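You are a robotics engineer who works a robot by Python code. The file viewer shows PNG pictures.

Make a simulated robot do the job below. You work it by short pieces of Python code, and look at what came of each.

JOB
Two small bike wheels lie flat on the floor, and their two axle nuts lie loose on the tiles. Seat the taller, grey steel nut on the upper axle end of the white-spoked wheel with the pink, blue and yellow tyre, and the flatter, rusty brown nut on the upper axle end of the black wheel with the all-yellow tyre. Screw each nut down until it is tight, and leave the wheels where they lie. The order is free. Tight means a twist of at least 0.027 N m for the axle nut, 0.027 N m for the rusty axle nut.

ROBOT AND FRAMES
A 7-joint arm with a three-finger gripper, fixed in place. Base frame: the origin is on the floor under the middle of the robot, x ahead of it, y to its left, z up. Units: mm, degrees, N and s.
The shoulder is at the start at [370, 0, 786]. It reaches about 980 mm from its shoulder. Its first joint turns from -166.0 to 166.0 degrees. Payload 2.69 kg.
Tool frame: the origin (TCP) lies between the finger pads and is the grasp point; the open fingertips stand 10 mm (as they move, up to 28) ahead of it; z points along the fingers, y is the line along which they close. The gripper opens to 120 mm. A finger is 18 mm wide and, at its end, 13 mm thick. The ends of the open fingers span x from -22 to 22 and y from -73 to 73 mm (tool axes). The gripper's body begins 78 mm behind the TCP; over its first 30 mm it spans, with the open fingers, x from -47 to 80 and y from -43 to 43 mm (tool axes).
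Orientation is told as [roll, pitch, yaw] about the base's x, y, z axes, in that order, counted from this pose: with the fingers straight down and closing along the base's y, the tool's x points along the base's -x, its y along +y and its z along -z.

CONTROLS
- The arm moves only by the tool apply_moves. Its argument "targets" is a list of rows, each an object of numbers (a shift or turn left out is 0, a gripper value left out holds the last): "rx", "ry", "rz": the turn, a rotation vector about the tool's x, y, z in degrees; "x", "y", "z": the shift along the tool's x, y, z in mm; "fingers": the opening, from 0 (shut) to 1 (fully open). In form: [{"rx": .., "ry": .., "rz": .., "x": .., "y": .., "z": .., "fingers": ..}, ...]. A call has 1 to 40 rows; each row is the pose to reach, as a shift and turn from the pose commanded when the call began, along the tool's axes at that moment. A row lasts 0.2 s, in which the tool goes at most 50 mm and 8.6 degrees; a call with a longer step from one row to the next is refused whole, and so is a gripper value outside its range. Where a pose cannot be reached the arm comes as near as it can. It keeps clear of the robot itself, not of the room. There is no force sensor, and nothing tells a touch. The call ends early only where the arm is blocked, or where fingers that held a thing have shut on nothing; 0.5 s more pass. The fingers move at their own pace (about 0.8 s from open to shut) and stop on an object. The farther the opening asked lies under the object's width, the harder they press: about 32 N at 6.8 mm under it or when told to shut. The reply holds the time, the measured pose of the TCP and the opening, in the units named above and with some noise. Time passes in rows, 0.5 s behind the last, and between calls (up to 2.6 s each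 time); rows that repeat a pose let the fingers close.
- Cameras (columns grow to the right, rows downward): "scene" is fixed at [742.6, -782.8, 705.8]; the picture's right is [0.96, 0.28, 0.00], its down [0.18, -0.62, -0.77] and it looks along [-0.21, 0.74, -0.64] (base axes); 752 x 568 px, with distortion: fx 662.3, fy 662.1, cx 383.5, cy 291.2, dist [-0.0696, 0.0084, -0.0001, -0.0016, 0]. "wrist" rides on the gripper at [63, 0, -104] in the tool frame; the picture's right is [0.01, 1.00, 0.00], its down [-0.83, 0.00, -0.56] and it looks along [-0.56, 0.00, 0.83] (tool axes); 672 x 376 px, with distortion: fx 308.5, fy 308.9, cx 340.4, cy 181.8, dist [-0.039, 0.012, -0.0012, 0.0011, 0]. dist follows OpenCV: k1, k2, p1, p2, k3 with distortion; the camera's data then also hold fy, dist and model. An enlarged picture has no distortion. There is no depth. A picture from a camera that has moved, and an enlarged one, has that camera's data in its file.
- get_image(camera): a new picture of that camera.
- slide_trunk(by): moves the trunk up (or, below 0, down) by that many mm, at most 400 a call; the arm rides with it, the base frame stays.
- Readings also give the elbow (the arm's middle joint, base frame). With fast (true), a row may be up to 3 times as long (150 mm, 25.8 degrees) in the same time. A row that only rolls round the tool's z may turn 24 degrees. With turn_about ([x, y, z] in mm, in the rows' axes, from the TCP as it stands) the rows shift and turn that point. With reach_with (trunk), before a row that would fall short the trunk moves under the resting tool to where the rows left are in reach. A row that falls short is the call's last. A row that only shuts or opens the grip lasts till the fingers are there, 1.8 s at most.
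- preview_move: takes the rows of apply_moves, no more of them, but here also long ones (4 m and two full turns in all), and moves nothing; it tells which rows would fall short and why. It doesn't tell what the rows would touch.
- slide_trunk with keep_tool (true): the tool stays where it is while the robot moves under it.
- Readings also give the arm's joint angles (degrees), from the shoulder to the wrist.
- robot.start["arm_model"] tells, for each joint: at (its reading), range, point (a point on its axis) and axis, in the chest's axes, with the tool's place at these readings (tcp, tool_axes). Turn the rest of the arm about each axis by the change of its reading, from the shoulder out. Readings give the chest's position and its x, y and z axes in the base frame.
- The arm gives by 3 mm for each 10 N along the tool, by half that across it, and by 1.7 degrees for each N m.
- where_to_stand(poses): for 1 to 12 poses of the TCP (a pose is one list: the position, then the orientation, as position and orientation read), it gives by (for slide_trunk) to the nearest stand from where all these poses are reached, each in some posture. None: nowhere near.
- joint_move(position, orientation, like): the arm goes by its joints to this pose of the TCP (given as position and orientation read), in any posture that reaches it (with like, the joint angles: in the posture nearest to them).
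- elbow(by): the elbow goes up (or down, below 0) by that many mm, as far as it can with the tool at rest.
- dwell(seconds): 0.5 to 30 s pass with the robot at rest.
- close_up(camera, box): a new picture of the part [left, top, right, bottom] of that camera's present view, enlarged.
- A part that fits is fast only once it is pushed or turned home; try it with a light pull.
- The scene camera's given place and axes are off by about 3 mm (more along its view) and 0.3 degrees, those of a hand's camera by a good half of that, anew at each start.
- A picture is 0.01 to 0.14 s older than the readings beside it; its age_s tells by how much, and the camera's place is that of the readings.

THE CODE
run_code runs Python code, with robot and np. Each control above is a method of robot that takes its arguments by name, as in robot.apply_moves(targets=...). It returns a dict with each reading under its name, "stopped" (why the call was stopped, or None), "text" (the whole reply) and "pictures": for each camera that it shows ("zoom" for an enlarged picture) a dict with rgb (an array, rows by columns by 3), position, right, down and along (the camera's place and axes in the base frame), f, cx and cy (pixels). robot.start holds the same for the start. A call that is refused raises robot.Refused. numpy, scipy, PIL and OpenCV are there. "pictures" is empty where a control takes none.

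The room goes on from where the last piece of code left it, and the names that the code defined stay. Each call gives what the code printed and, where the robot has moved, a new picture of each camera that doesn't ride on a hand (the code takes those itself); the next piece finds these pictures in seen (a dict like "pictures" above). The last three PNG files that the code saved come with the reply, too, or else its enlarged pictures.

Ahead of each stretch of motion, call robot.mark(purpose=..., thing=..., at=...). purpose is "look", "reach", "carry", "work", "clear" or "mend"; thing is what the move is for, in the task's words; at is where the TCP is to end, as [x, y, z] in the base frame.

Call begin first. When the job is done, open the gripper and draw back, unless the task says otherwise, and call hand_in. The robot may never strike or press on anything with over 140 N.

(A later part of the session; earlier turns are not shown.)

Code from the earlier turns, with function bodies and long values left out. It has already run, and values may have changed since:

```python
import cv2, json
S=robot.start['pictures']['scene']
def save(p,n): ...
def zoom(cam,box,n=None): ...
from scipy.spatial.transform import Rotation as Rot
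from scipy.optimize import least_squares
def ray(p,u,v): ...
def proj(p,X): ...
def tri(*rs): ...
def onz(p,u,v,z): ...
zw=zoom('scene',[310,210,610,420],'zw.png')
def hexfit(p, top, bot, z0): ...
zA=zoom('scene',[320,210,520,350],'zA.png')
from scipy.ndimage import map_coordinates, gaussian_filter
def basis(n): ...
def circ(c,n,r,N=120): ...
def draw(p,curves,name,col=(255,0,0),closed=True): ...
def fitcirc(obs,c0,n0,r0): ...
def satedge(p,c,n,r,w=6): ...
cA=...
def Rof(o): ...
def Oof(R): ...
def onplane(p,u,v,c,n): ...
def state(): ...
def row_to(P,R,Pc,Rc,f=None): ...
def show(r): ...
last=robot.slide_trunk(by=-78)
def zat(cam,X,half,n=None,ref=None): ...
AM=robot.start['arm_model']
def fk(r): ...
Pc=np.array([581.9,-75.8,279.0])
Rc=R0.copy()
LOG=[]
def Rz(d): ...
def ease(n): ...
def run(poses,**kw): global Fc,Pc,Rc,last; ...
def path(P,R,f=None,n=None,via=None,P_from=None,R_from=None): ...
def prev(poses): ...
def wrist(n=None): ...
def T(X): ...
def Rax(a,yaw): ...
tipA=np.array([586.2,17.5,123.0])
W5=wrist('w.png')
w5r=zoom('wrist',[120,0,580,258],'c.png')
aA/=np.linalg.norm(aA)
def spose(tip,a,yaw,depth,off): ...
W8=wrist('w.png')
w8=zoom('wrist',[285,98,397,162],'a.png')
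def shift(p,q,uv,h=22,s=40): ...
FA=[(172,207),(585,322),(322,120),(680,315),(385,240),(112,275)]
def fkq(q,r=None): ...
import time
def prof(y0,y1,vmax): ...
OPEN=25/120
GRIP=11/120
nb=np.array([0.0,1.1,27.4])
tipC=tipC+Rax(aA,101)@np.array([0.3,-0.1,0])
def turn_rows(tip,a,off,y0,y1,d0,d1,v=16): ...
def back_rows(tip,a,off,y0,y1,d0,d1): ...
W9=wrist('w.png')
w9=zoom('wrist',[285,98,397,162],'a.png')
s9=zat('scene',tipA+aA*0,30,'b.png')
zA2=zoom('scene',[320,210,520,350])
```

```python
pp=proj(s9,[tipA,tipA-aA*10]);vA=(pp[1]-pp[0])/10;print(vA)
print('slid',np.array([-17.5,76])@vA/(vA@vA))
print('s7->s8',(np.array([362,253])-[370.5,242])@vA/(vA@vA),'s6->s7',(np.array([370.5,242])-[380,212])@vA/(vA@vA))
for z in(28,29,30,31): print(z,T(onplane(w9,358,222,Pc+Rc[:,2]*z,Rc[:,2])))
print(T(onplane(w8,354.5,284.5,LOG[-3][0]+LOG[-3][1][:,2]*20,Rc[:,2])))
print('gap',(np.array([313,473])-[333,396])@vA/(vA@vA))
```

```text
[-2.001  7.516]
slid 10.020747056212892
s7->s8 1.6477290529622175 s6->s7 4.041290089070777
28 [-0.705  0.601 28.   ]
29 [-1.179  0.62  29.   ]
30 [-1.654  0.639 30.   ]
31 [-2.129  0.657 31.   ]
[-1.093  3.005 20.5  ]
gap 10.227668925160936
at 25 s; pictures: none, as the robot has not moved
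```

```python
robot.mark(purpose='work',thing='grey steel axle nut',at=[float(x) for x in spose(tipC,aA,101,14.5,nb)[0]])
ps=[(*spose(tipC,aA,221,d_,nb),None) for d_ in(7,11.5,13.4)]
ps+=[(ps[-1][0],ps[-1][1],GRIP)]
ps+=turn_rows(tipC,aA,nb,221,101,14.0,14.6)
show(run(ps))
W10=wrist(); print(T(W10['position']))
w10=zoom('wrist',[285,98,397,162],'a.png')
s10=zat('scene',tipA+aA*0,30,'b.png')
def wheelA():
    z=zoom('scene',[320,210,520,350]); return np.array([shift(zA,z,uv) for uv in FA])
print(wheelA())
```

```text
{'stopped': None, 'time_s': 28.5, 'position': [588.0, 22.7, 131.4], 'orientation': [11.6, 14.3, 102.3], 'width': 14.8, 'joint angles': [-37.2, 89.8, -13.4, 119.5, -21.5, -13.7, -45.5], 'trunk travel left (down, up)': [-5.0, 581.0]}
[  63.376   -0.163 -106.246]
[[-0.87   0.651  0.929]
 [-0.188 -1.111  0.94 ]
 [ 0.441  0.843  0.991]
 [-0.584 -1.849  0.995]
 [-1.815 -0.761  0.921]
 [-1.428  0.181  0.972]]
at 28 s; pictures: scene, a.png, b.png
```

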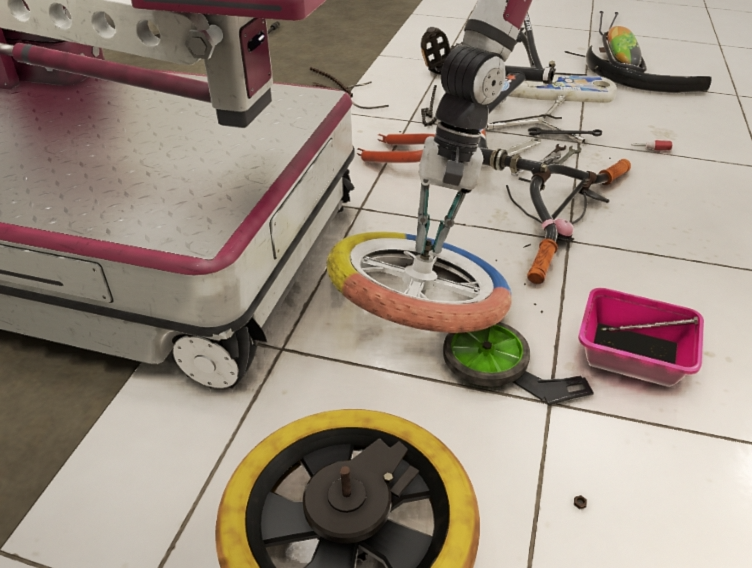

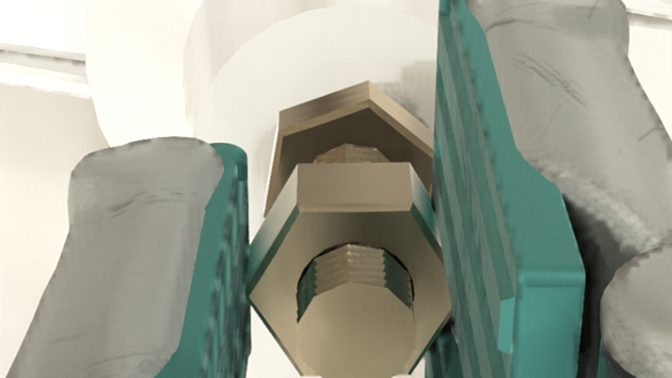

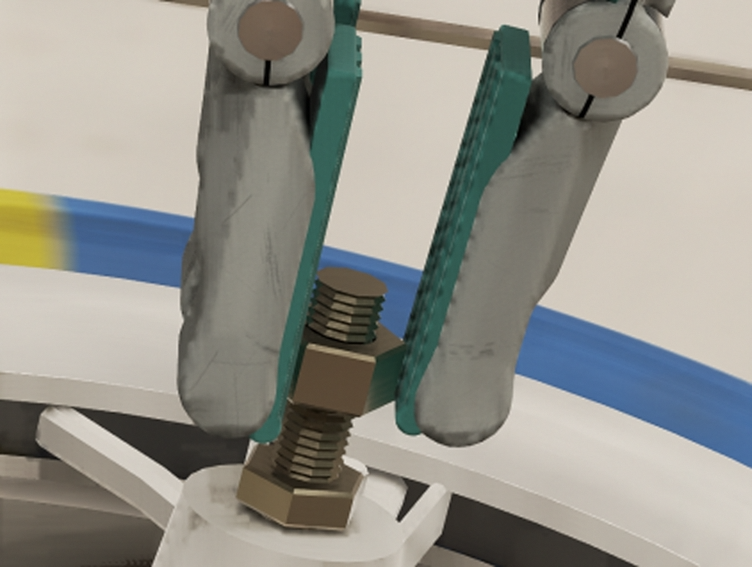

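```python
show(run(turn_rows(tipC,aA,nb,101,-79,14.6,15.3)))
W11=wrist(); print(T(W11['position']))
w11=zoom('wrist',[285,98,397,162],'a.png')
s11=zat('scene',tipA+aA*0,30,'b.png')
print(wheelA())
```

```text
{'stopped': None, 'time_s': 31.5, 'position': [586.6, 21.5, 133.3], 'orientation': [-11.4, -14.5, -77.8], 'width': 14.8, 'joint angles': [-8.9, 88.5, 7.7, 119.7, 55.0, -27.8, 39.6], 'trunk travel left (down, up)': [-5.0, 581.0]}
[  63.358    0.193 -106.358]
[[-0.037 -0.077  0.955]
 [ 0.187 -0.139  0.971]
 [ 0.068  0.037  0.996]
 [ 0.166 -0.145  0.99 ]
 [-0.025 -0.057  0.887]
 [ 0.015 -0.106  0.982]]
at 31 s; pictures: scene, a.png, b.png
```

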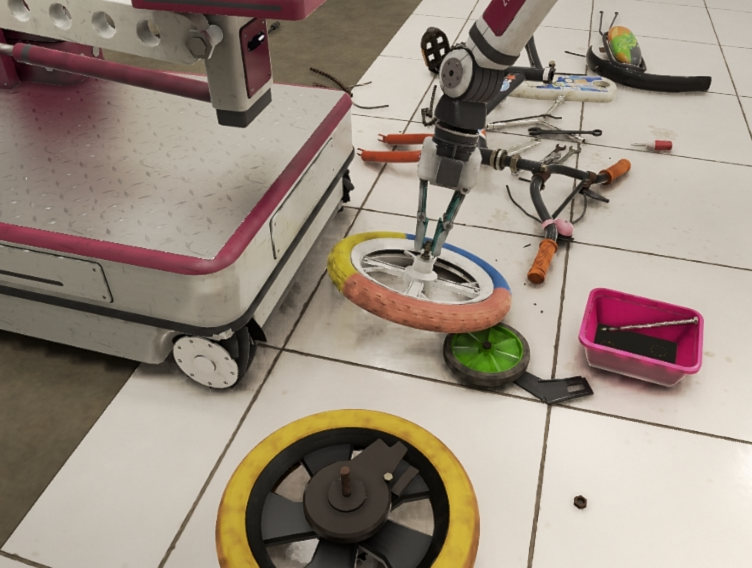

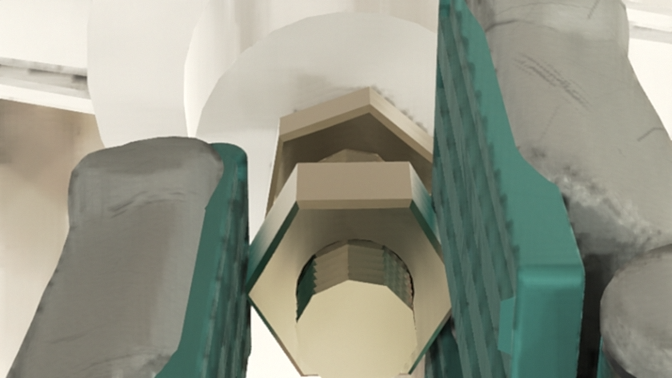

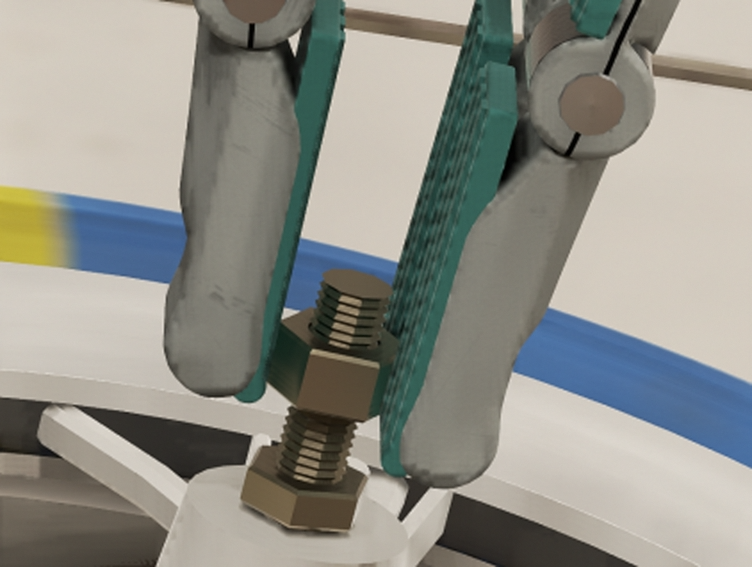

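```python
robot.mark(purpose='work',thing='grey steel axle nut',at=[float(x) for x in spose(tipC,aA,-139,24,nb)[0]])
dA=15.4
run(turn_rows(tipC,aA,nb,-79,-139,15.3,dA))
HA=[]
def recA():
    w=zoom('wrist',[285,108,397,172]); wh=wheelA(); HA.append((dA,w,wh))
    print(round(dA,2),'cam',T(w['position']),'w',last['width'],last['joint angles'],'wheel',np.round(wh[:,:2].ravel(),1))
def cycle(tip,a,off,y0,y1,d,adv,press=1.0,yend=None,v=20):
    # let go, wind back to y0, grip, turn to y1 (or yend)
    ye=y1 if yend is None else yend
    ps=back_rows(tip,a,off,y1,y0,d-press,d-press)
    ps+=[(ps[-1][0],ps[-1][1],GRIP)]
    ps+=turn_rows(tip,a,off,y0,ye,d-0.3,d+adv,v)
    return run(ps)
recA()
for i in range(2):
    cycle(tipC,aA,nb,221,-139,dA,1.0,press=1.5); dA+=1.0; recA()
    if last['stopped']: break
save(np.vstack([h[1]['rgb'] for h in HA]),'a.png')
s12=zat('scene',tipA+aA*0,30,'b.png')
```

```text
15.4 cam [  62.663   -0.814 -106.324] w 14.8 [7.4, 92.5, 19.6, 119.7, 59.8, -43.7, 82.8] wheel [-0.7  0.3 -0.2 -0.9 -1.8  0.2 -0.1 -1.3  0.1 -0.4 -1.  -0.1]
16.4 cam [  62.047    0.456 -106.662] w 14.8 [7.8, 92.8, 19.8, 119.5, 60.2, -44.0, 82.5] wheel [ 0.1 -0.4  0.2 -0.1  1.   0.   0.   0.   0.6 -0.  -0.9 -1. ]
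17.4 cam [  63.176    0.474 -107.371] w 14.8 [8.8, 93.2, 20.4, 119.5, 60.0, -44.8, 81.5] wheel [-0.2 -2.1 -1.2  0.2  1.5 -0.9 -1.5  0.9 -0.9 -0.9 -3.7 -3.3]
at 51 s; pictures: scene, a.png, b.png
```

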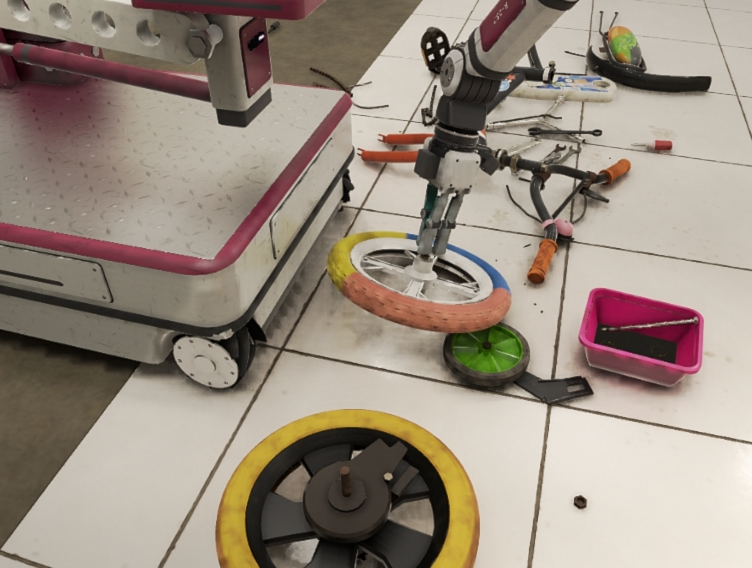

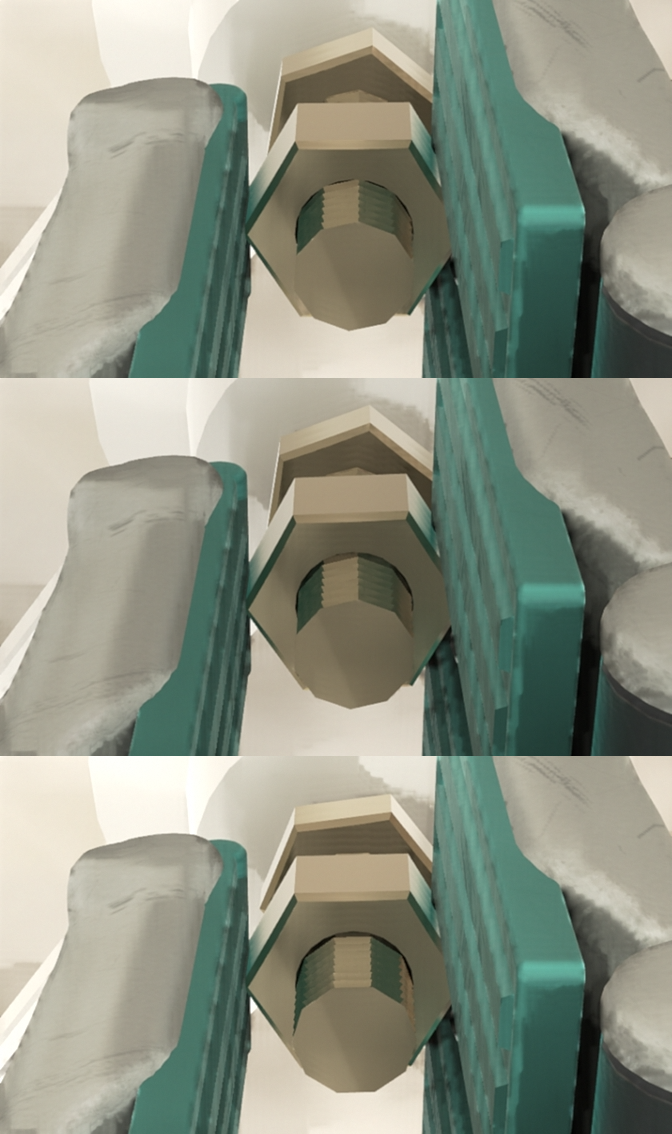

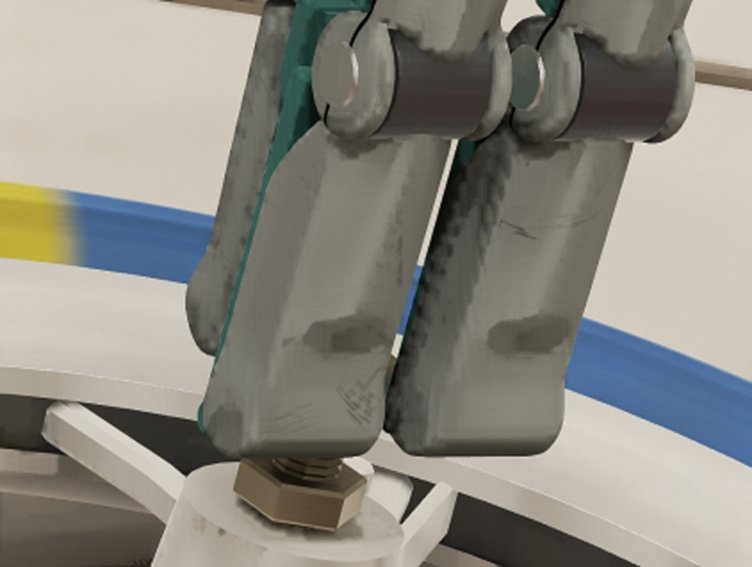

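```python
dA=15.7
def cycle(tip,a,off,y0,y1,d,adv,yend=None,v=18.6,press=0.3):
    ye=y1 if yend is None else yend
    ps=back_rows(tip,a,off,y1,y0,d-press,d-press)
    ps+=[(ps[-1][0],ps[-1][1],GRIP)]
    ps+=turn_rows(tip,a,off,y0,ye,d,d+adv,v)
    if len(ps)>40:
        run(ps[:18]); return run(ps[18:])
    return run(ps)
for i in range(3):
    cycle(tipC,aA,nb,221,-139,dA,1.0); dA+=1.0; recA()
    if last['stopped']: break
save(np.vstack([h[1]['rgb'] for h in HA[-3:]]),'a.png')
s12=zat('scene',tipA+aA*0,30,'b.png')
```

```text
Traceback (most recent call last):
  File "code32", line 12, in <module>
    cycle(tipC,aA,nb,221,-139,dA,1.0); dA+=1.0; recA()
    ~~~~~^^^^^^^^^^^^^^^^^^^^^^^^^^^^
  File "code32", line 10, in cycle
    return run(ps)
  File "code12", line 11, in run
    last=robot.apply_moves(targets=rows,**kw)
Refused: row 2 steps farther than a row can; nothing moved
at 51 s; pictures: scene
```

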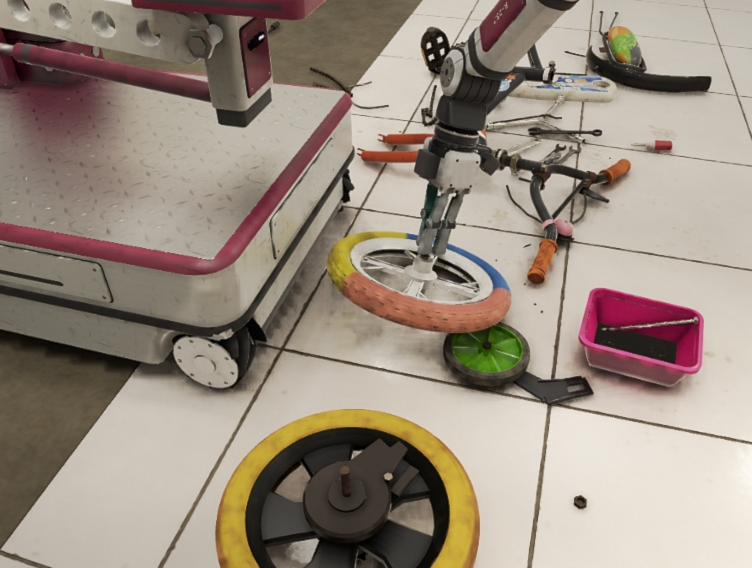

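```python
def curdepth(tip,a,off): return float((tip-(Pc+Rc@off))@a)
def cycle(tip,a,off,y0,y1,d,adv,yend=None,v=18.6,press=0.3):
    ye=y1 if yend is None else yend
    ps=back_rows(tip,a,off,y1,y0,curdepth(tip,a,off),d-press)
    k=len(ps)
    ps+=[(ps[-1][0],ps[-1][1],GRIP)]
    ps+=turn_rows(tip,a,off,y0,ye,d,d+adv,v)
    if len(ps)>40:
        run(ps[:k])
        if last['stopped']: return last
        return run(ps[k:])
    return run(ps)
for i in range(3):
    cycle(tipC,aA,nb,221,-139,dA,1.0); dA+=1.0; recA()
    if last['stopped']: break
save(np.vstack([h[1]['rgb'] for h in HA[-3:]]),'a.png')
s12=zat('scene',tipA+aA*0,30,'b.png')
```

```text
16.7 cam [  63.095   -0.703 -105.531] w 14.8 [8.4, 93.2, 20.2, 119.2, 60.2, -44.5, 81.7] wheel [  9.6 -20.1  -7.3   6.7  28.7 -15.2 -10.   13.9  -1.7  -4.7 -24.5 -20.2]
17.7 cam [  63.546   -1.809 -105.123] w 14.8 [8.9, 93.5, 20.5, 119.1, 60.2, -44.8, 80.8] wheel [ 33.2 -31.6 -10.6  26.   -7.6 -20.1 -18.3  38.9   1.4  -5.8   5.4  -6.2]
18.7 cam [  63.586    0.351 -105.653] w 14.8 [9.5, 93.6, 20.7, 119.1, 60.0, -45.2, 80.9] wheel [  6.2 -13.8  -4.2  12.   16.9 -19.1   1.8  39.2   4.4  -6.   -0.6   1.6]
at 79 s; pictures: scene, a.png, b.png
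```

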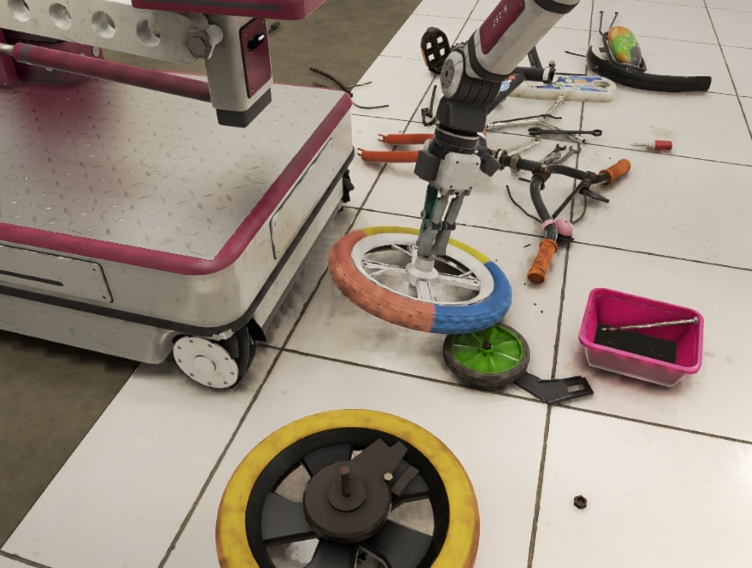

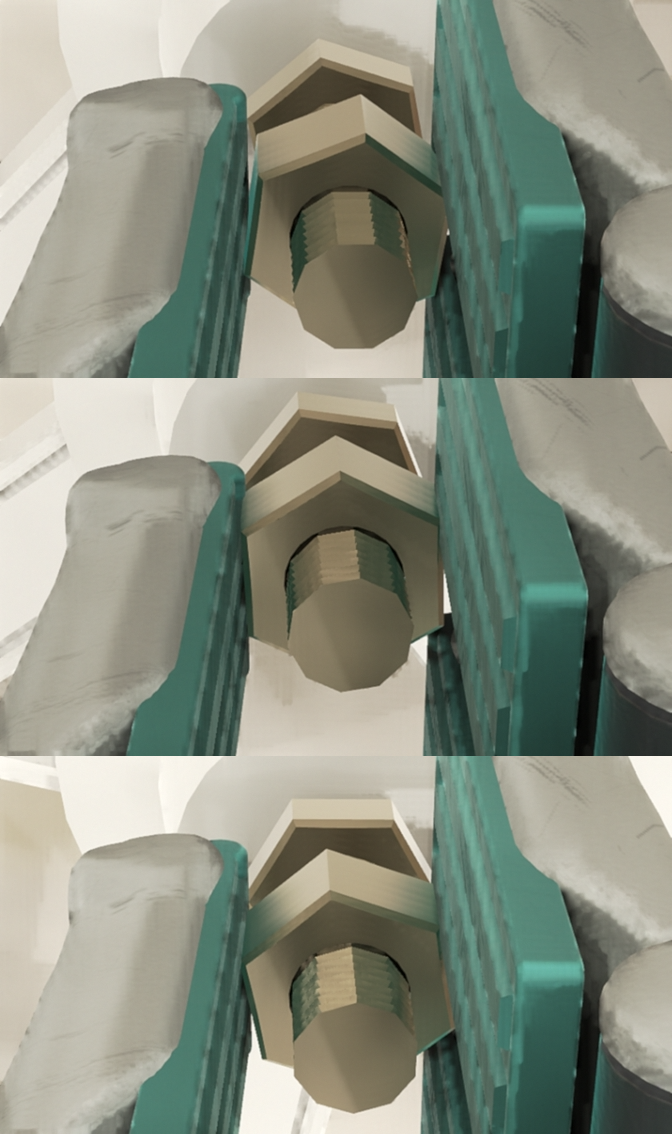

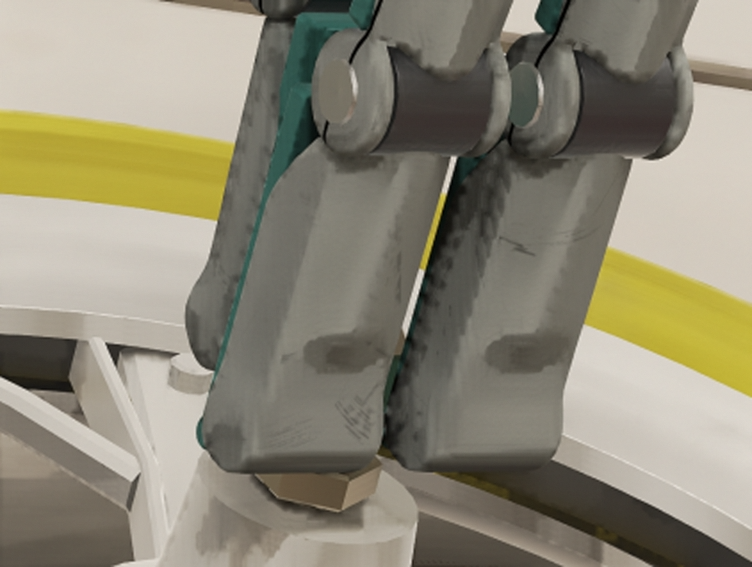

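```python
zA3=zoom('scene',[320,210,520,350],'a.png')
wr3=zoom('wrist',[60,0,620,315],'b.png')
def fitrim(pics,c,n,r=112.1,ws=(12,8,5,4)):
    for w in ws:
        obs=[(p,satedge(p,c,n,r,w)) for p in pics]
        def res(q):
            c=q[:3];n=np.array([q[3],q[4],1.]);n/=np.linalg.norm(n);out=[]
            for p,pts in obs:
                for u,v in pts:
                    o,d=ray(p,u,v);X=o+d*((c-o)@n)/(d@n);out.append(np.linalg.norm(X-c)-r)
            return out
        s=least_squares(res,[*c,n[0]/n[2],n[1]/n[2]],loss='cauchy',f_scale=w/8);q=s.x
        c=q[:3];n=np.array([q[3],q[4],1.]);n/=np.linalg.norm(n)
    return c,n,np.median(np.abs(s.fun))
cA0,aA0,e=fitrim([w5r,zA],cA,aA);print('start',cA0,aA0,e)
c3,a3,e=fitrim([wr3,zA3],cA0+[1,3,1],[.12,.21,.97]);print('now',c3,a3,e,np.degrees(np.arccos(a3@aA0)))
draw(zA3,[circ(c3,a3,112.1)],'a.png');draw(wr3,[circ(c3,a3,112.1)],'b.png')
print('lower tip',cA0-aA0*(cA0[2]-1)/aA0[2],c3-a3*(cA0[2]-1)/aA0[2])
```

```text
start [579.346   4.901  77.475] [0.14  0.283 0.949] 0.4544484931885222
now [578.94    8.839  78.584] [0.148 0.226 0.963] 0.48588138716600326 3.438606821560711
lower tip [568.103 -17.928   1.   ] [567.014  -9.338   0.975]
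at 81 s; pictures: a.png, b.png
```

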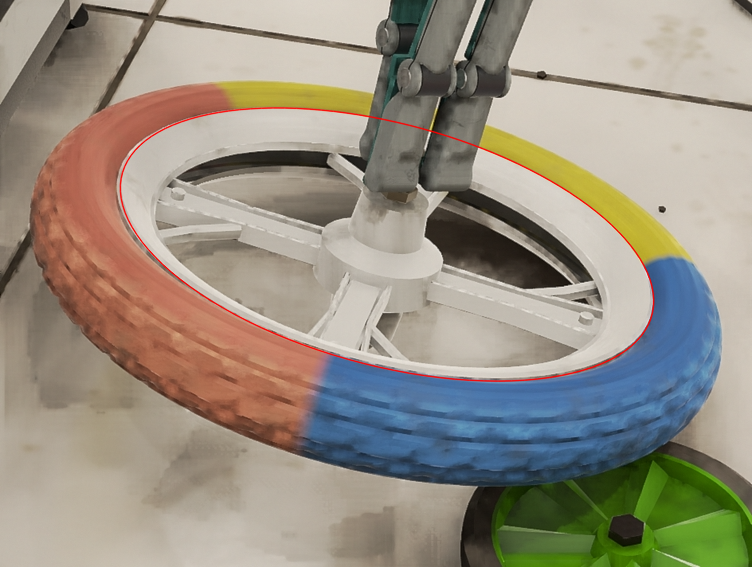

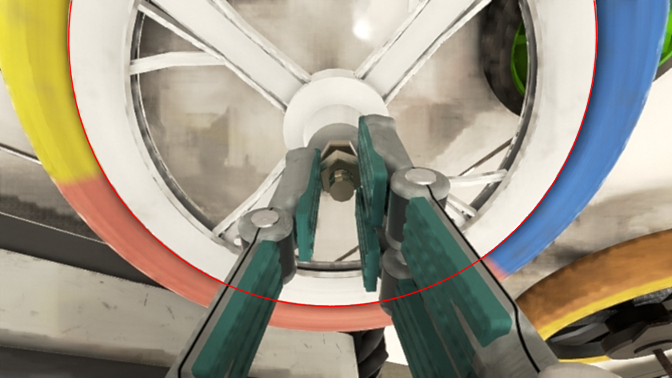

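```python
def wheel_angle(p,c,n,r=122):
    # angles of the tyre's colour borders about the axis
    C=circ(c+n*1.0,n,r,1440);P=proj(p,C);im=p['rgb'].astype(float)
    col=np.stack([map_coordinates(im[...,k],[P[:,1],P[:,0]],order=1,mode='constant') for k in range(3)],1)
    hsv=cv2.cvtColor(col[None].astype(np.uint8),cv2.COLOR_RGB2HSV)[0].astype(int)
    lab=np.zeros(1440,int);ok=hsv[:,1]>75
    lab[ok&(hsv[:,0]>20)&(hsv[:,0]<40)]=1;lab[ok&(hsv[:,0]>98)&(hsv[:,0]<120)]=2;lab[ok&((hsv[:,0]<14))]=3
    return lab
lab0=wheel_angle(zA,cA0,aA0)
def angA(p,c,n):
    l=wheel_angle(p,c,n);sc=np.array([((np.roll(lab0,k)==l)&(l>0)).sum()-((np.roll(lab0,k)!=l)&(l>0)&(np.roll(lab0,k)>0)).sum() for k in range(-720,720)])
    return (np.mean(np.where(sc>=sc.max()-1)[0])-720)/4
print('at 79 s',angA(seen['scene'],c3,a3),'81 s',angA(zA3,c3,a3),last['time_s'])
def poseA(c,n,names=(None,None)):
    z=zoom('scene',[310,200,530,360],names[0]);w=zoom('wrist',[60,0,620,315],names[1])
    c,n,e=fitrim([w,z],c,n);an=angA(z,c,n)
    print('wheel c',c,'axis',n,'err',round(e,2),'turn',an,'lower tip',c-n*80.6,'off tool',round(np.degrees(np.arccos(-n@Rc[:,2])),1))
    return c,n,an
robot.mark(purpose='mend',thing='white-spoked wheel',at=[float(x) for x in Pc+[0,0,9]])
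show(run([(Pc.copy(),Rc.copy(),0.0)]+path(Pc+[0,0,9],Rc,None,n=4)))
c4,a4,an=poseA(c3+[0,0,6],a3,('a.png',None))
w=zoom('wrist',[285,108,397,172],'b.png');print(T(w['position']))
```

```text
at 79 s -73.625 81 s -90.25 79.0
{'stopped': None, 'time_s': 82.6, 'position': [586.5, 23.3, 137.9], 'orientation': [7.1, -16.7, -140.1], 'width': 14.8, 'joint angles': [9.4, 92.5, 21.0, 120.6, 60.0, -45.5, 81.2], 'trunk travel left (down, up)': [-5.0, 581.0]}
wheel c [583.926  11.079  86.272] axis [-0.003  0.112  0.994] err 0.51 turn -89.375 lower tip [584.141   2.058   6.179] off tool 12.8
[  63.728   -0.723 -105.726]
at 83 s; pictures: scene, a.png, b.png
```

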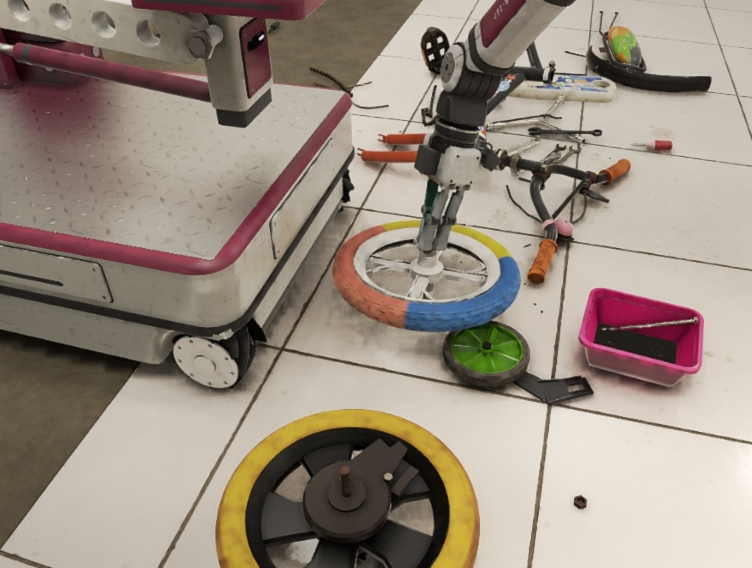

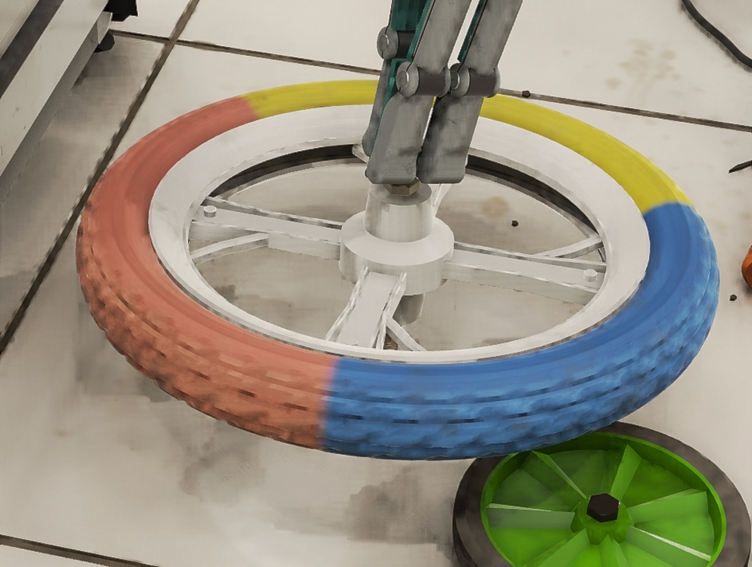

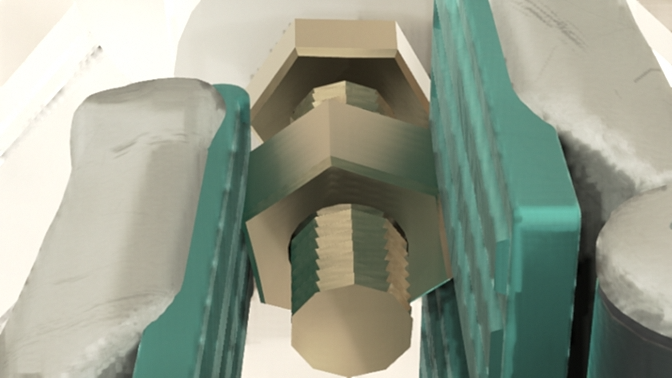

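```python
c4,a4,an=poseA(c4,a4)
def line2(p,a_,b_,q,c_,d_):
    o1,d1=ray(p,*a_);_,d2=ray(p,*b_);o2,e1=ray(q,*c_);_,e2=ray(q,*d_);n=np.cross(e1,e2)
    return [o1+d*((o2-o1)@n)/(d@n) for d in(d1,d2)]
print(line2(S,(350,156),(252,308),W5,(660,35),(562,285)))
print('tyre R',[np.linalg.norm(onplane(zA,u,v,cA0-aA0*15,aA0)-(cA0-aA0*15)) for u,v in[(27,225),(720,345)]])
print('green',tri(ray(zw,440,355),ray(W8,470,140)))
w=zoom('wrist',[285,108,397,172],'b.png')
```

```text
wheel c [583.911  11.064  86.283] axis [-0.003  0.112  0.994] err 0.55 turn -89.375 lower tip [584.13    2.051   6.189] off tool 12.8
[array([385.66 , 236.587, 121.147]), array([ 381.183, -179.755,  104.72 ])]
tyre R [np.float64(147.13485045749144), np.float64(146.47627487193756)]
green (array([694.366, -51.095,  -1.399]), [1.0, 1.0])
at 83 s; pictures: b.png
```

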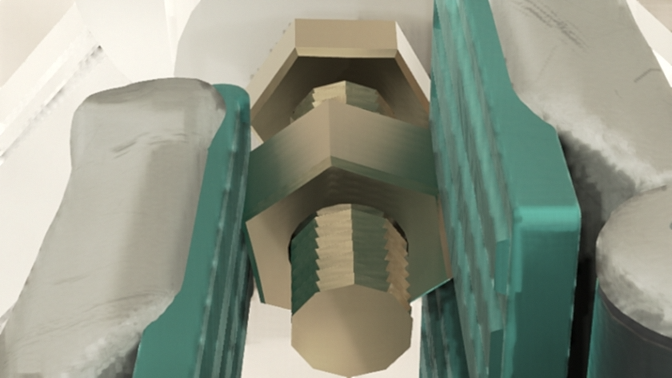

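```python
nc=np.array([0,0.3,21.5]); Nw=Pc+Rc@nc; print(Nw,c4+a4*34.8)
dW=Nw-(c4+a4*34.8)     # commanded frame minus measured frame
def nutpath(N1,R1,n,off):
    N0=Pc+Rc@off; rv=Rot.from_matrix(Rc.T@R1).as_rotvec();out=[]
    v=np.minimum(1,np.minimum(np.arange(1,n+1),np.arange(n,0,-1))*0.3)
    for s in np.cumsum(v)/v.sum():
        R=Rc@Rot.from_rotvec(rv*s).as_matrix();out.append((N0+(np.array(N1)-N0)*s-R@off,R,None))
    return out
ps=nutpath(np.array([570,-12,122.])+dW,Rax([0,0,1],-49),17,nc)
robot.mark(purpose='mend',thing='white-spoked wheel',at=[float(x) for x in ps[-1][0]])
show(run(ps))
c5,a5,an=poseA(np.array([570,-12,87.]),np.array([0,0,1.]),('a.png',None))
w=zoom('wrist',[285,108,397,172],'b.png');print(T(w['position']))
```

```text
[583.705  15.56  116.091] [583.817  14.955 120.865]
{'stopped': None, 'time_s': 86.4, 'position': [569.6, -11.5, 140.0], 'orientation': [-0.1, 0.3, -49.2], 'width': 14.8, 'joint angles': [5.4, 89.6, 1.2, 129.5, 1.8, -39.0, 42.4], 'trunk travel left (down, up)': [-5.0, 581.0]}
wheel c [563.863  -7.702  88.017] axis [ 0.129 -0.154  0.98 ] err 0.27 turn -34.0 lower tip [553.493   4.745   9.062] off tool 11.6
[  62.585    0.394 -104.974]
at 87 s; pictures: scene, a.png, b.png
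```

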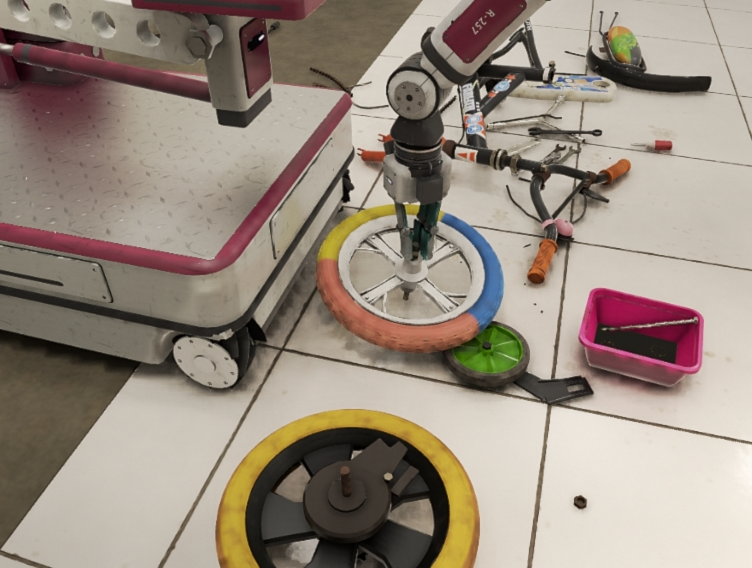

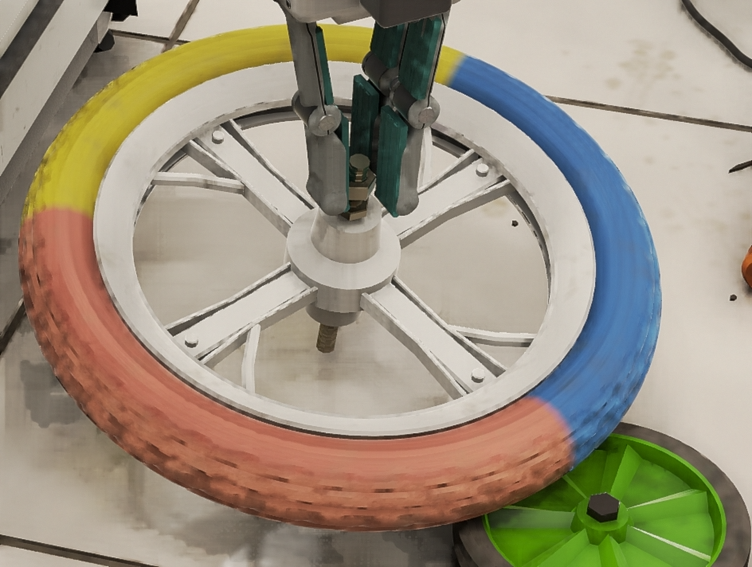

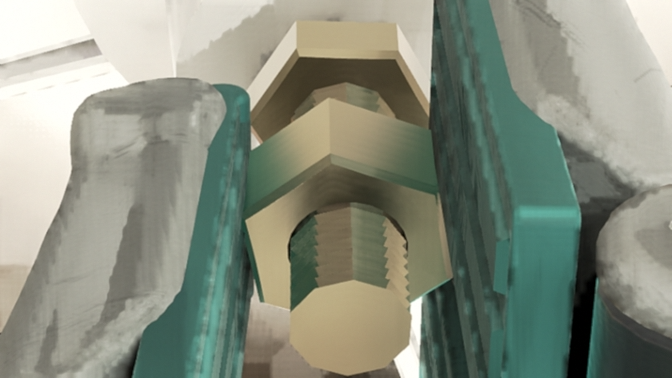

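```python
c5,a5,an=poseA(c5,a5,('a.png',None))
print('nut in tool',T(c5+a5*34.8),'axis in tool',Rc.T@a5)
```

```text
wheel c [563.989  -7.686  88.004] axis [ 0.13  -0.154  0.979] err 0.28 turn -33.125 lower tip [553.542   4.766   9.06 ] off tool 11.6
nut in tool [-0.347 -1.842 16.636] axis in tool [-0.202 -0.004 -0.979]
at 87 s; pictures: a.png
```

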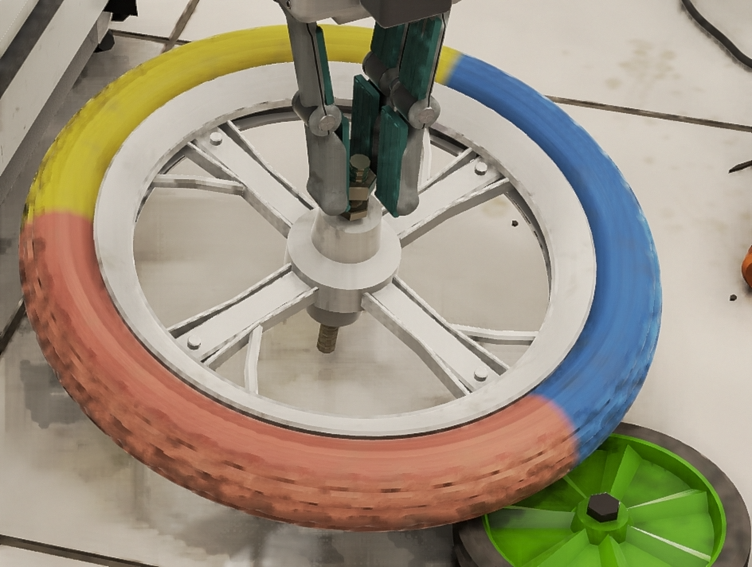

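```python
def align(a,b):
    k=np.cross(a,b);s=np.linalg.norm(k); return np.eye(3) if s<1e-9 else Rot.from_rotvec(k/s*np.arctan2(s,a@b)).as_matrix()
off=T(c5+a5*34.8)
R1=Rot.from_rotvec(aA0*np.radians(36)).as_matrix()@align(a5,aA0)@Rc
ps=nutpath(cA0+aA0*34.8+[0,0,7],R1,13,off)
robot.mark(purpose='mend',thing='white-spoked wheel',at=[float(x) for x in ps[-1][0]])
t=prev(ps);print(t)
if 'every' in t:
    show(run(ps))
    c6,a6,an=poseA(cA0+[0,0,7],aA0,('a.png',None))
    w=zoom('wrist',[285,108,397,172],'b.png');print(T(w['position']))
```

```text
every row is in reach
{'stopped': None, 'time_s': 89.7, 'position': [582.8, 23.0, 133.2], 'orientation': [-18.1, -6.1, -8.5], 'width': 14.8, 'joint angles': [-36.5, 91.2, -6.8, 124.3, 21.7, -28.7, 27.2], 'trunk travel left (down, up)': [-5.0, 581.0]}
wheel c [577.776   6.787  82.965] axis [0.123 0.277 0.953] err 0.64 turn -1.0 lower tip [567.868 -15.509   6.147] off tool 10.8
[  62.023    0.37  -105.87 ]
at 90 s; pictures: scene, a.png, b.png
```

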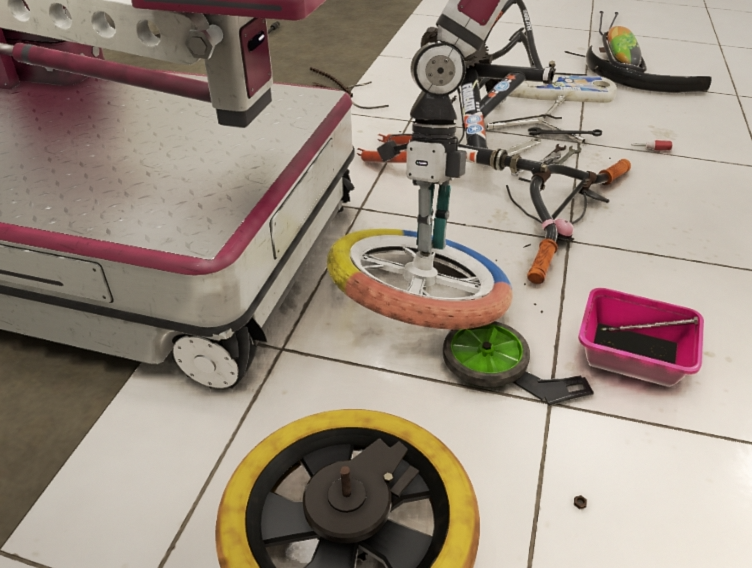

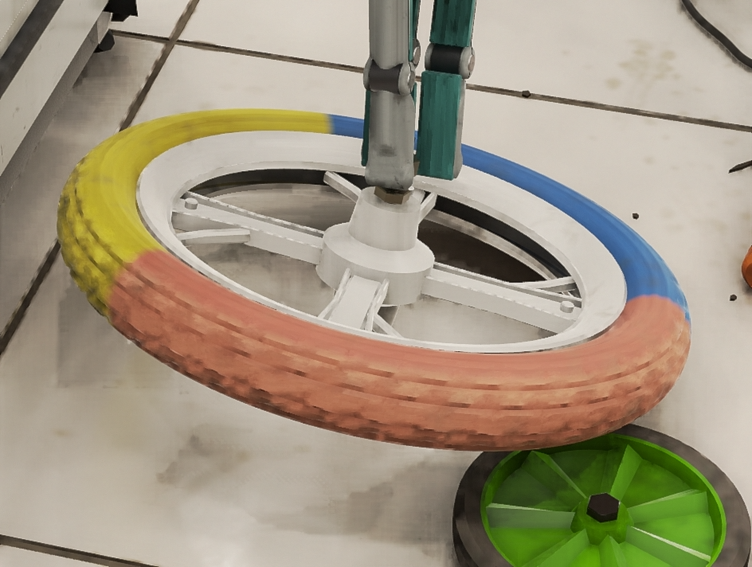

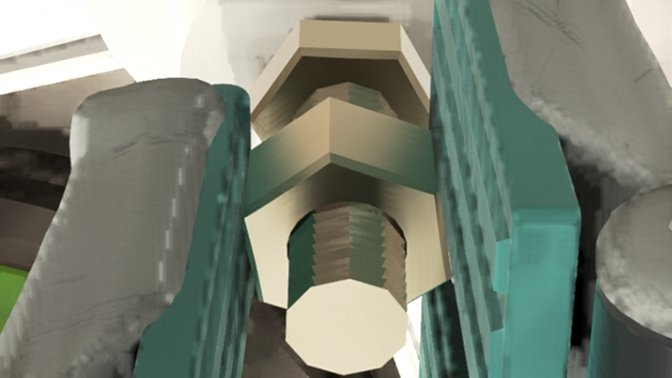

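```python
c6,a6,an=poseA(c6,a6,('a.png',None))
```

```text
wheel c [577.965   6.887  83.03 ] axis [0.125 0.276 0.953] err 0.61 turn 2.25 lower tip [567.891 -15.368   6.221] off tool 10.9
at 90 s; pictures: a.png
```

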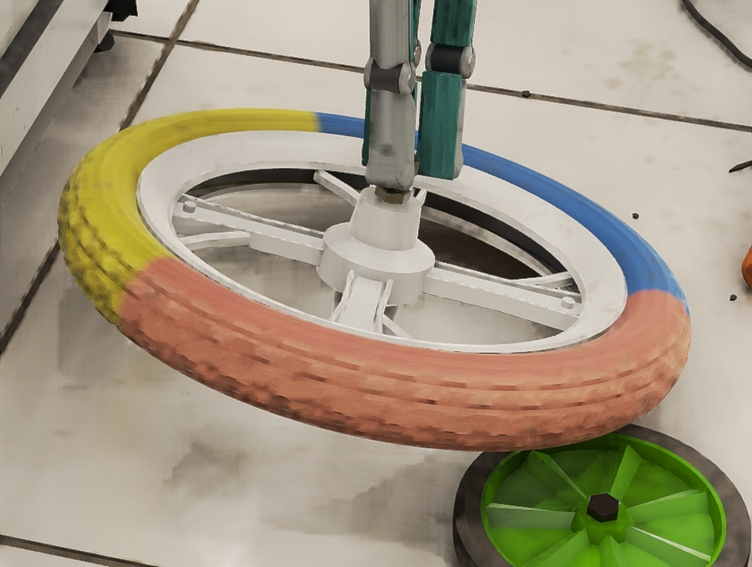

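```python
off=T(c6+a6*34.8)
ps=nutpath(cA0+aA0*34.8+[0,0,-1.0],align(a6,aA0)@Rc,5,off)
robot.mark(purpose='mend',thing='white-spoked wheel',at=[float(x) for x in ps[-1][0]])
ps+=[(ps[-1][0],ps[-1][1],None),(ps[-1][0],ps[-1][1],30/120)]
show(run(ps))
c7,a7,an=poseA(cA0,aA0,('a.png',None))
w=zoom('wrist',[285,108,397,172],'b.png');print(T(w['position']))
```

```text
{'stopped': None, 'time_s': 91.9, 'position': [585.5, 21.6, 127.0], 'orientation': [-18.5, -5.6, -8.5], 'width': 29.9, 'joint angles': [-36.4, 91.9, -7.2, 122.8, 21.8, -27.2, 26.7], 'trunk travel left (down, up)': [-5.0, 581.0]}
wheel c [578.957   6.436  77.82 ] axis [0.126 0.287 0.95 ] err 0.44 turn 2.25 lower tip [568.794 -16.707   1.286] off tool 10.1
[  62.582   -0.216 -105.044]
at 92 s; pictures: scene, a.png, b.png
```

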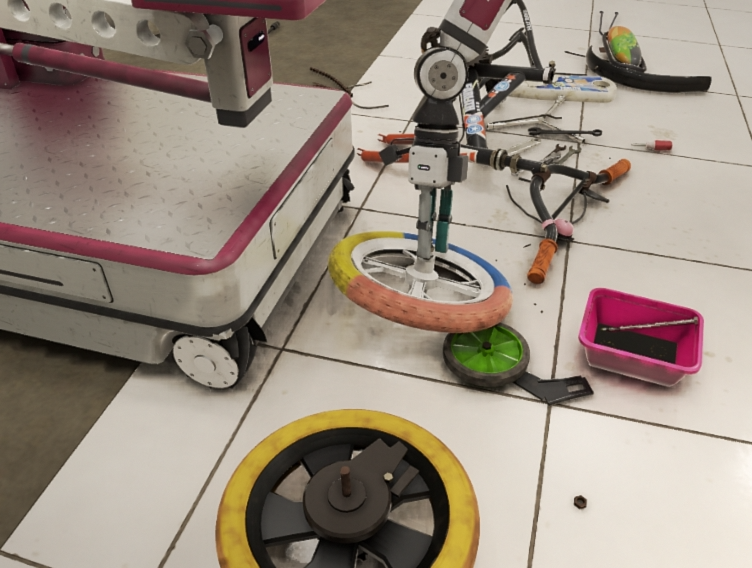

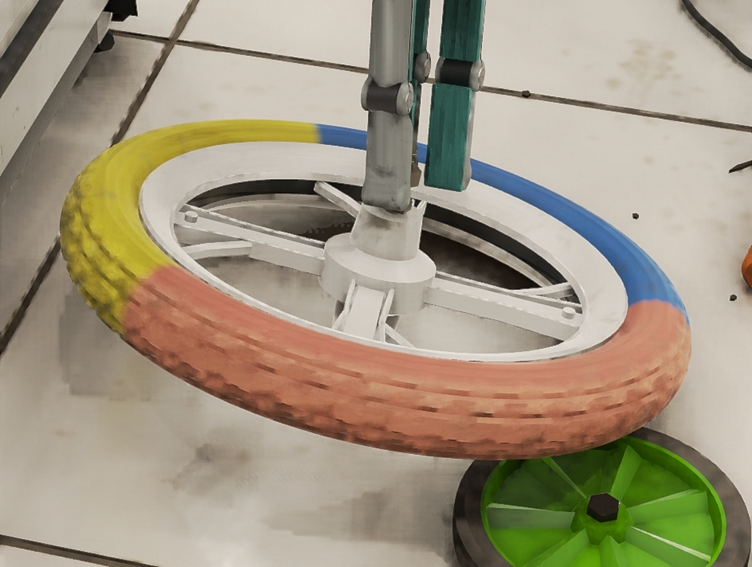

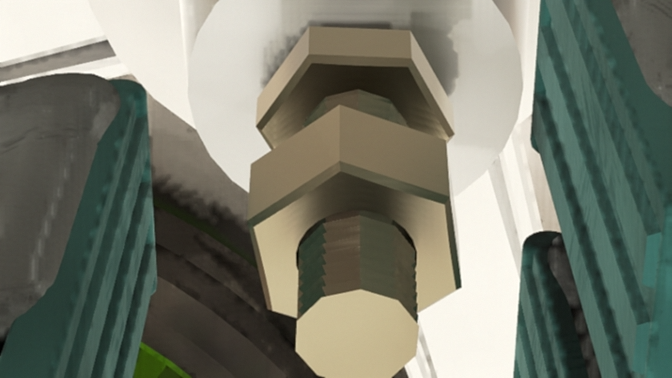

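```python
tipC0=tipC.copy(); aAc0=aA.copy()
def retarget(c,n):
    a_=align(aA0,n)@aAc0
    return tipC0+(c+n*45)-(cA0+aA0*45),a_
tipC,aA=retarget(c7,a7);print(tipC,aA)
P1,R1=spose(tipC,aA,30,16,nb)
robot.mark(purpose='reach',thing='grey steel axle nut',at=[float(x) for x in spose(tipC,aA,88,16,nb)[0]])
P1,R1=spose(tipC,aA,88,16,nb)
show(run(nutpath(P1+R1@nc,R1,14,nc)))
c7,a7,an=poseA(c7,a7)
w13=zoom('wrist',[285,108,397,172],'a.png');print(T(w13['position']))
s13=zat('scene',tipA+aA*0,30,'b.png')
```

```text
[585.023  20.252 119.725] [0.126 0.283 0.951]
{'stopped': None, 'time_s': 95.1, 'position': [586.7, 23.4, 132.1], 'orientation': [6.9, 16.8, 89.0], 'width': 29.9, 'joint angles': [-42.5, 91.3, -16.5, 120.0, -31.0, -17.0, -18.9], 'trunk travel left (down, up)': [-5.0, 581.0]}
wheel c [579.419   6.606  77.619] axis [0.126 0.289 0.949] err 0.41 turn 2.25 lower tip [569.276 -16.679   1.125] off tool 0.4
[  63.516    0.618 -105.957]
at 95 s; pictures: scene, a.png, b.png
```

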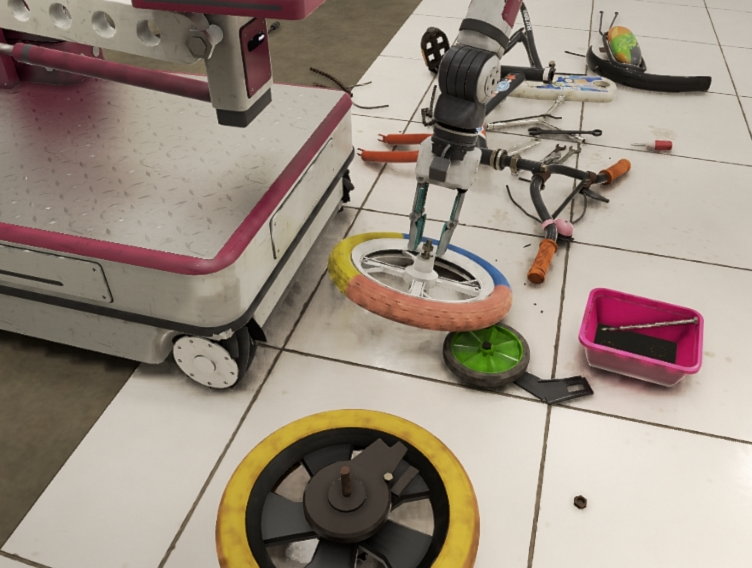

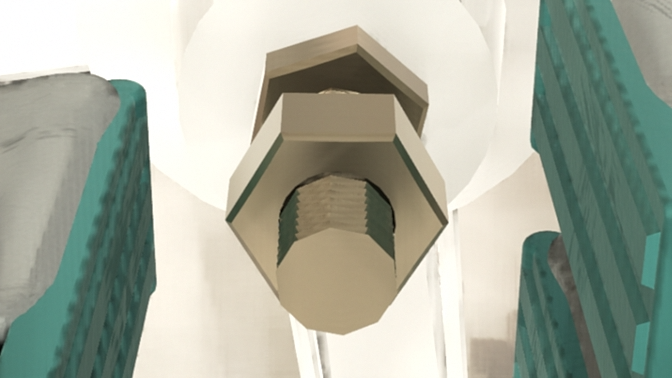

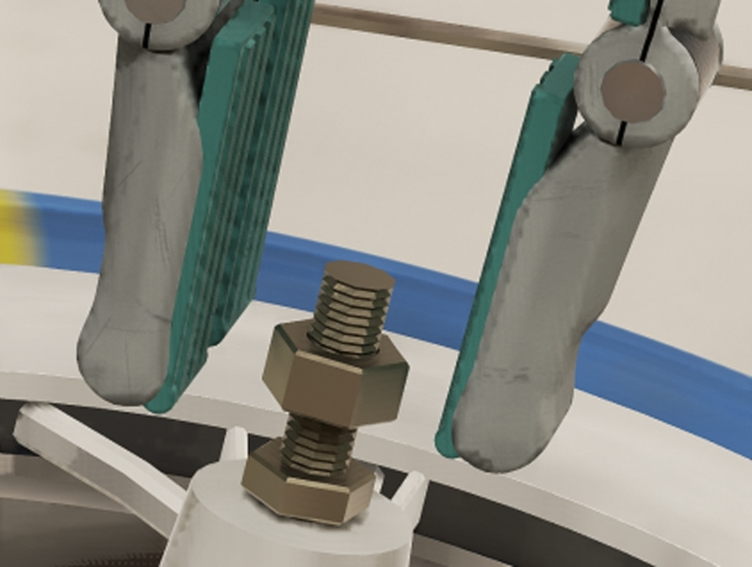

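```python
tipC=tipC+Rc@np.array([0.2,-0.8,0])
GRIP=10/120
robot.mark(purpose='work',thing='grey steel axle nut',at=[float(x) for x in spose(tipC,aA,28,19,nb)[0]])
ps=[(*spose(tipC,aA,88,16.5,nb),None)]
ps+=[(ps[-1][0],ps[-1][1],GRIP),(*spose(tipC,aA,88,18.2,nb),None),(*spose(tipC,aA,88,19.5,nb),None)]
ps+=turn_rows(tipC,aA,nb,88,43,19.5,19.6,10)
show(run(ps))
c8,a8,an=poseA(c7,a7)
w14=zoom('wrist',[285,108,397,172]);print(T(w14['position']))
save(np.vstack([w13['rgb'],w14['rgb']]),'a.png')
s14=zat('scene',tipA+aA*0,30,'b.png')
```

```text
{'stopped': None, 'time_s': 97.8, 'position': [587.4, 22.6, 129.5], 'orientation': [-7.2, 16.8, 41.9], 'width': 15.1, 'joint angles': [-35.6, 89.9, -11.9, 119.5, -10.1, -13.9, 0.4], 'trunk travel left (down, up)': [-5.0, 581.0]}
wheel c [578.184   5.101  78.981] axis [0.139 0.277 0.951] err 0.55 turn 1.375 lower tip [567.018 -17.262   2.355] off tool 0.8
[  62.734   -1.206 -107.842]
at 98 s; pictures: scene, a.png, b.png
```

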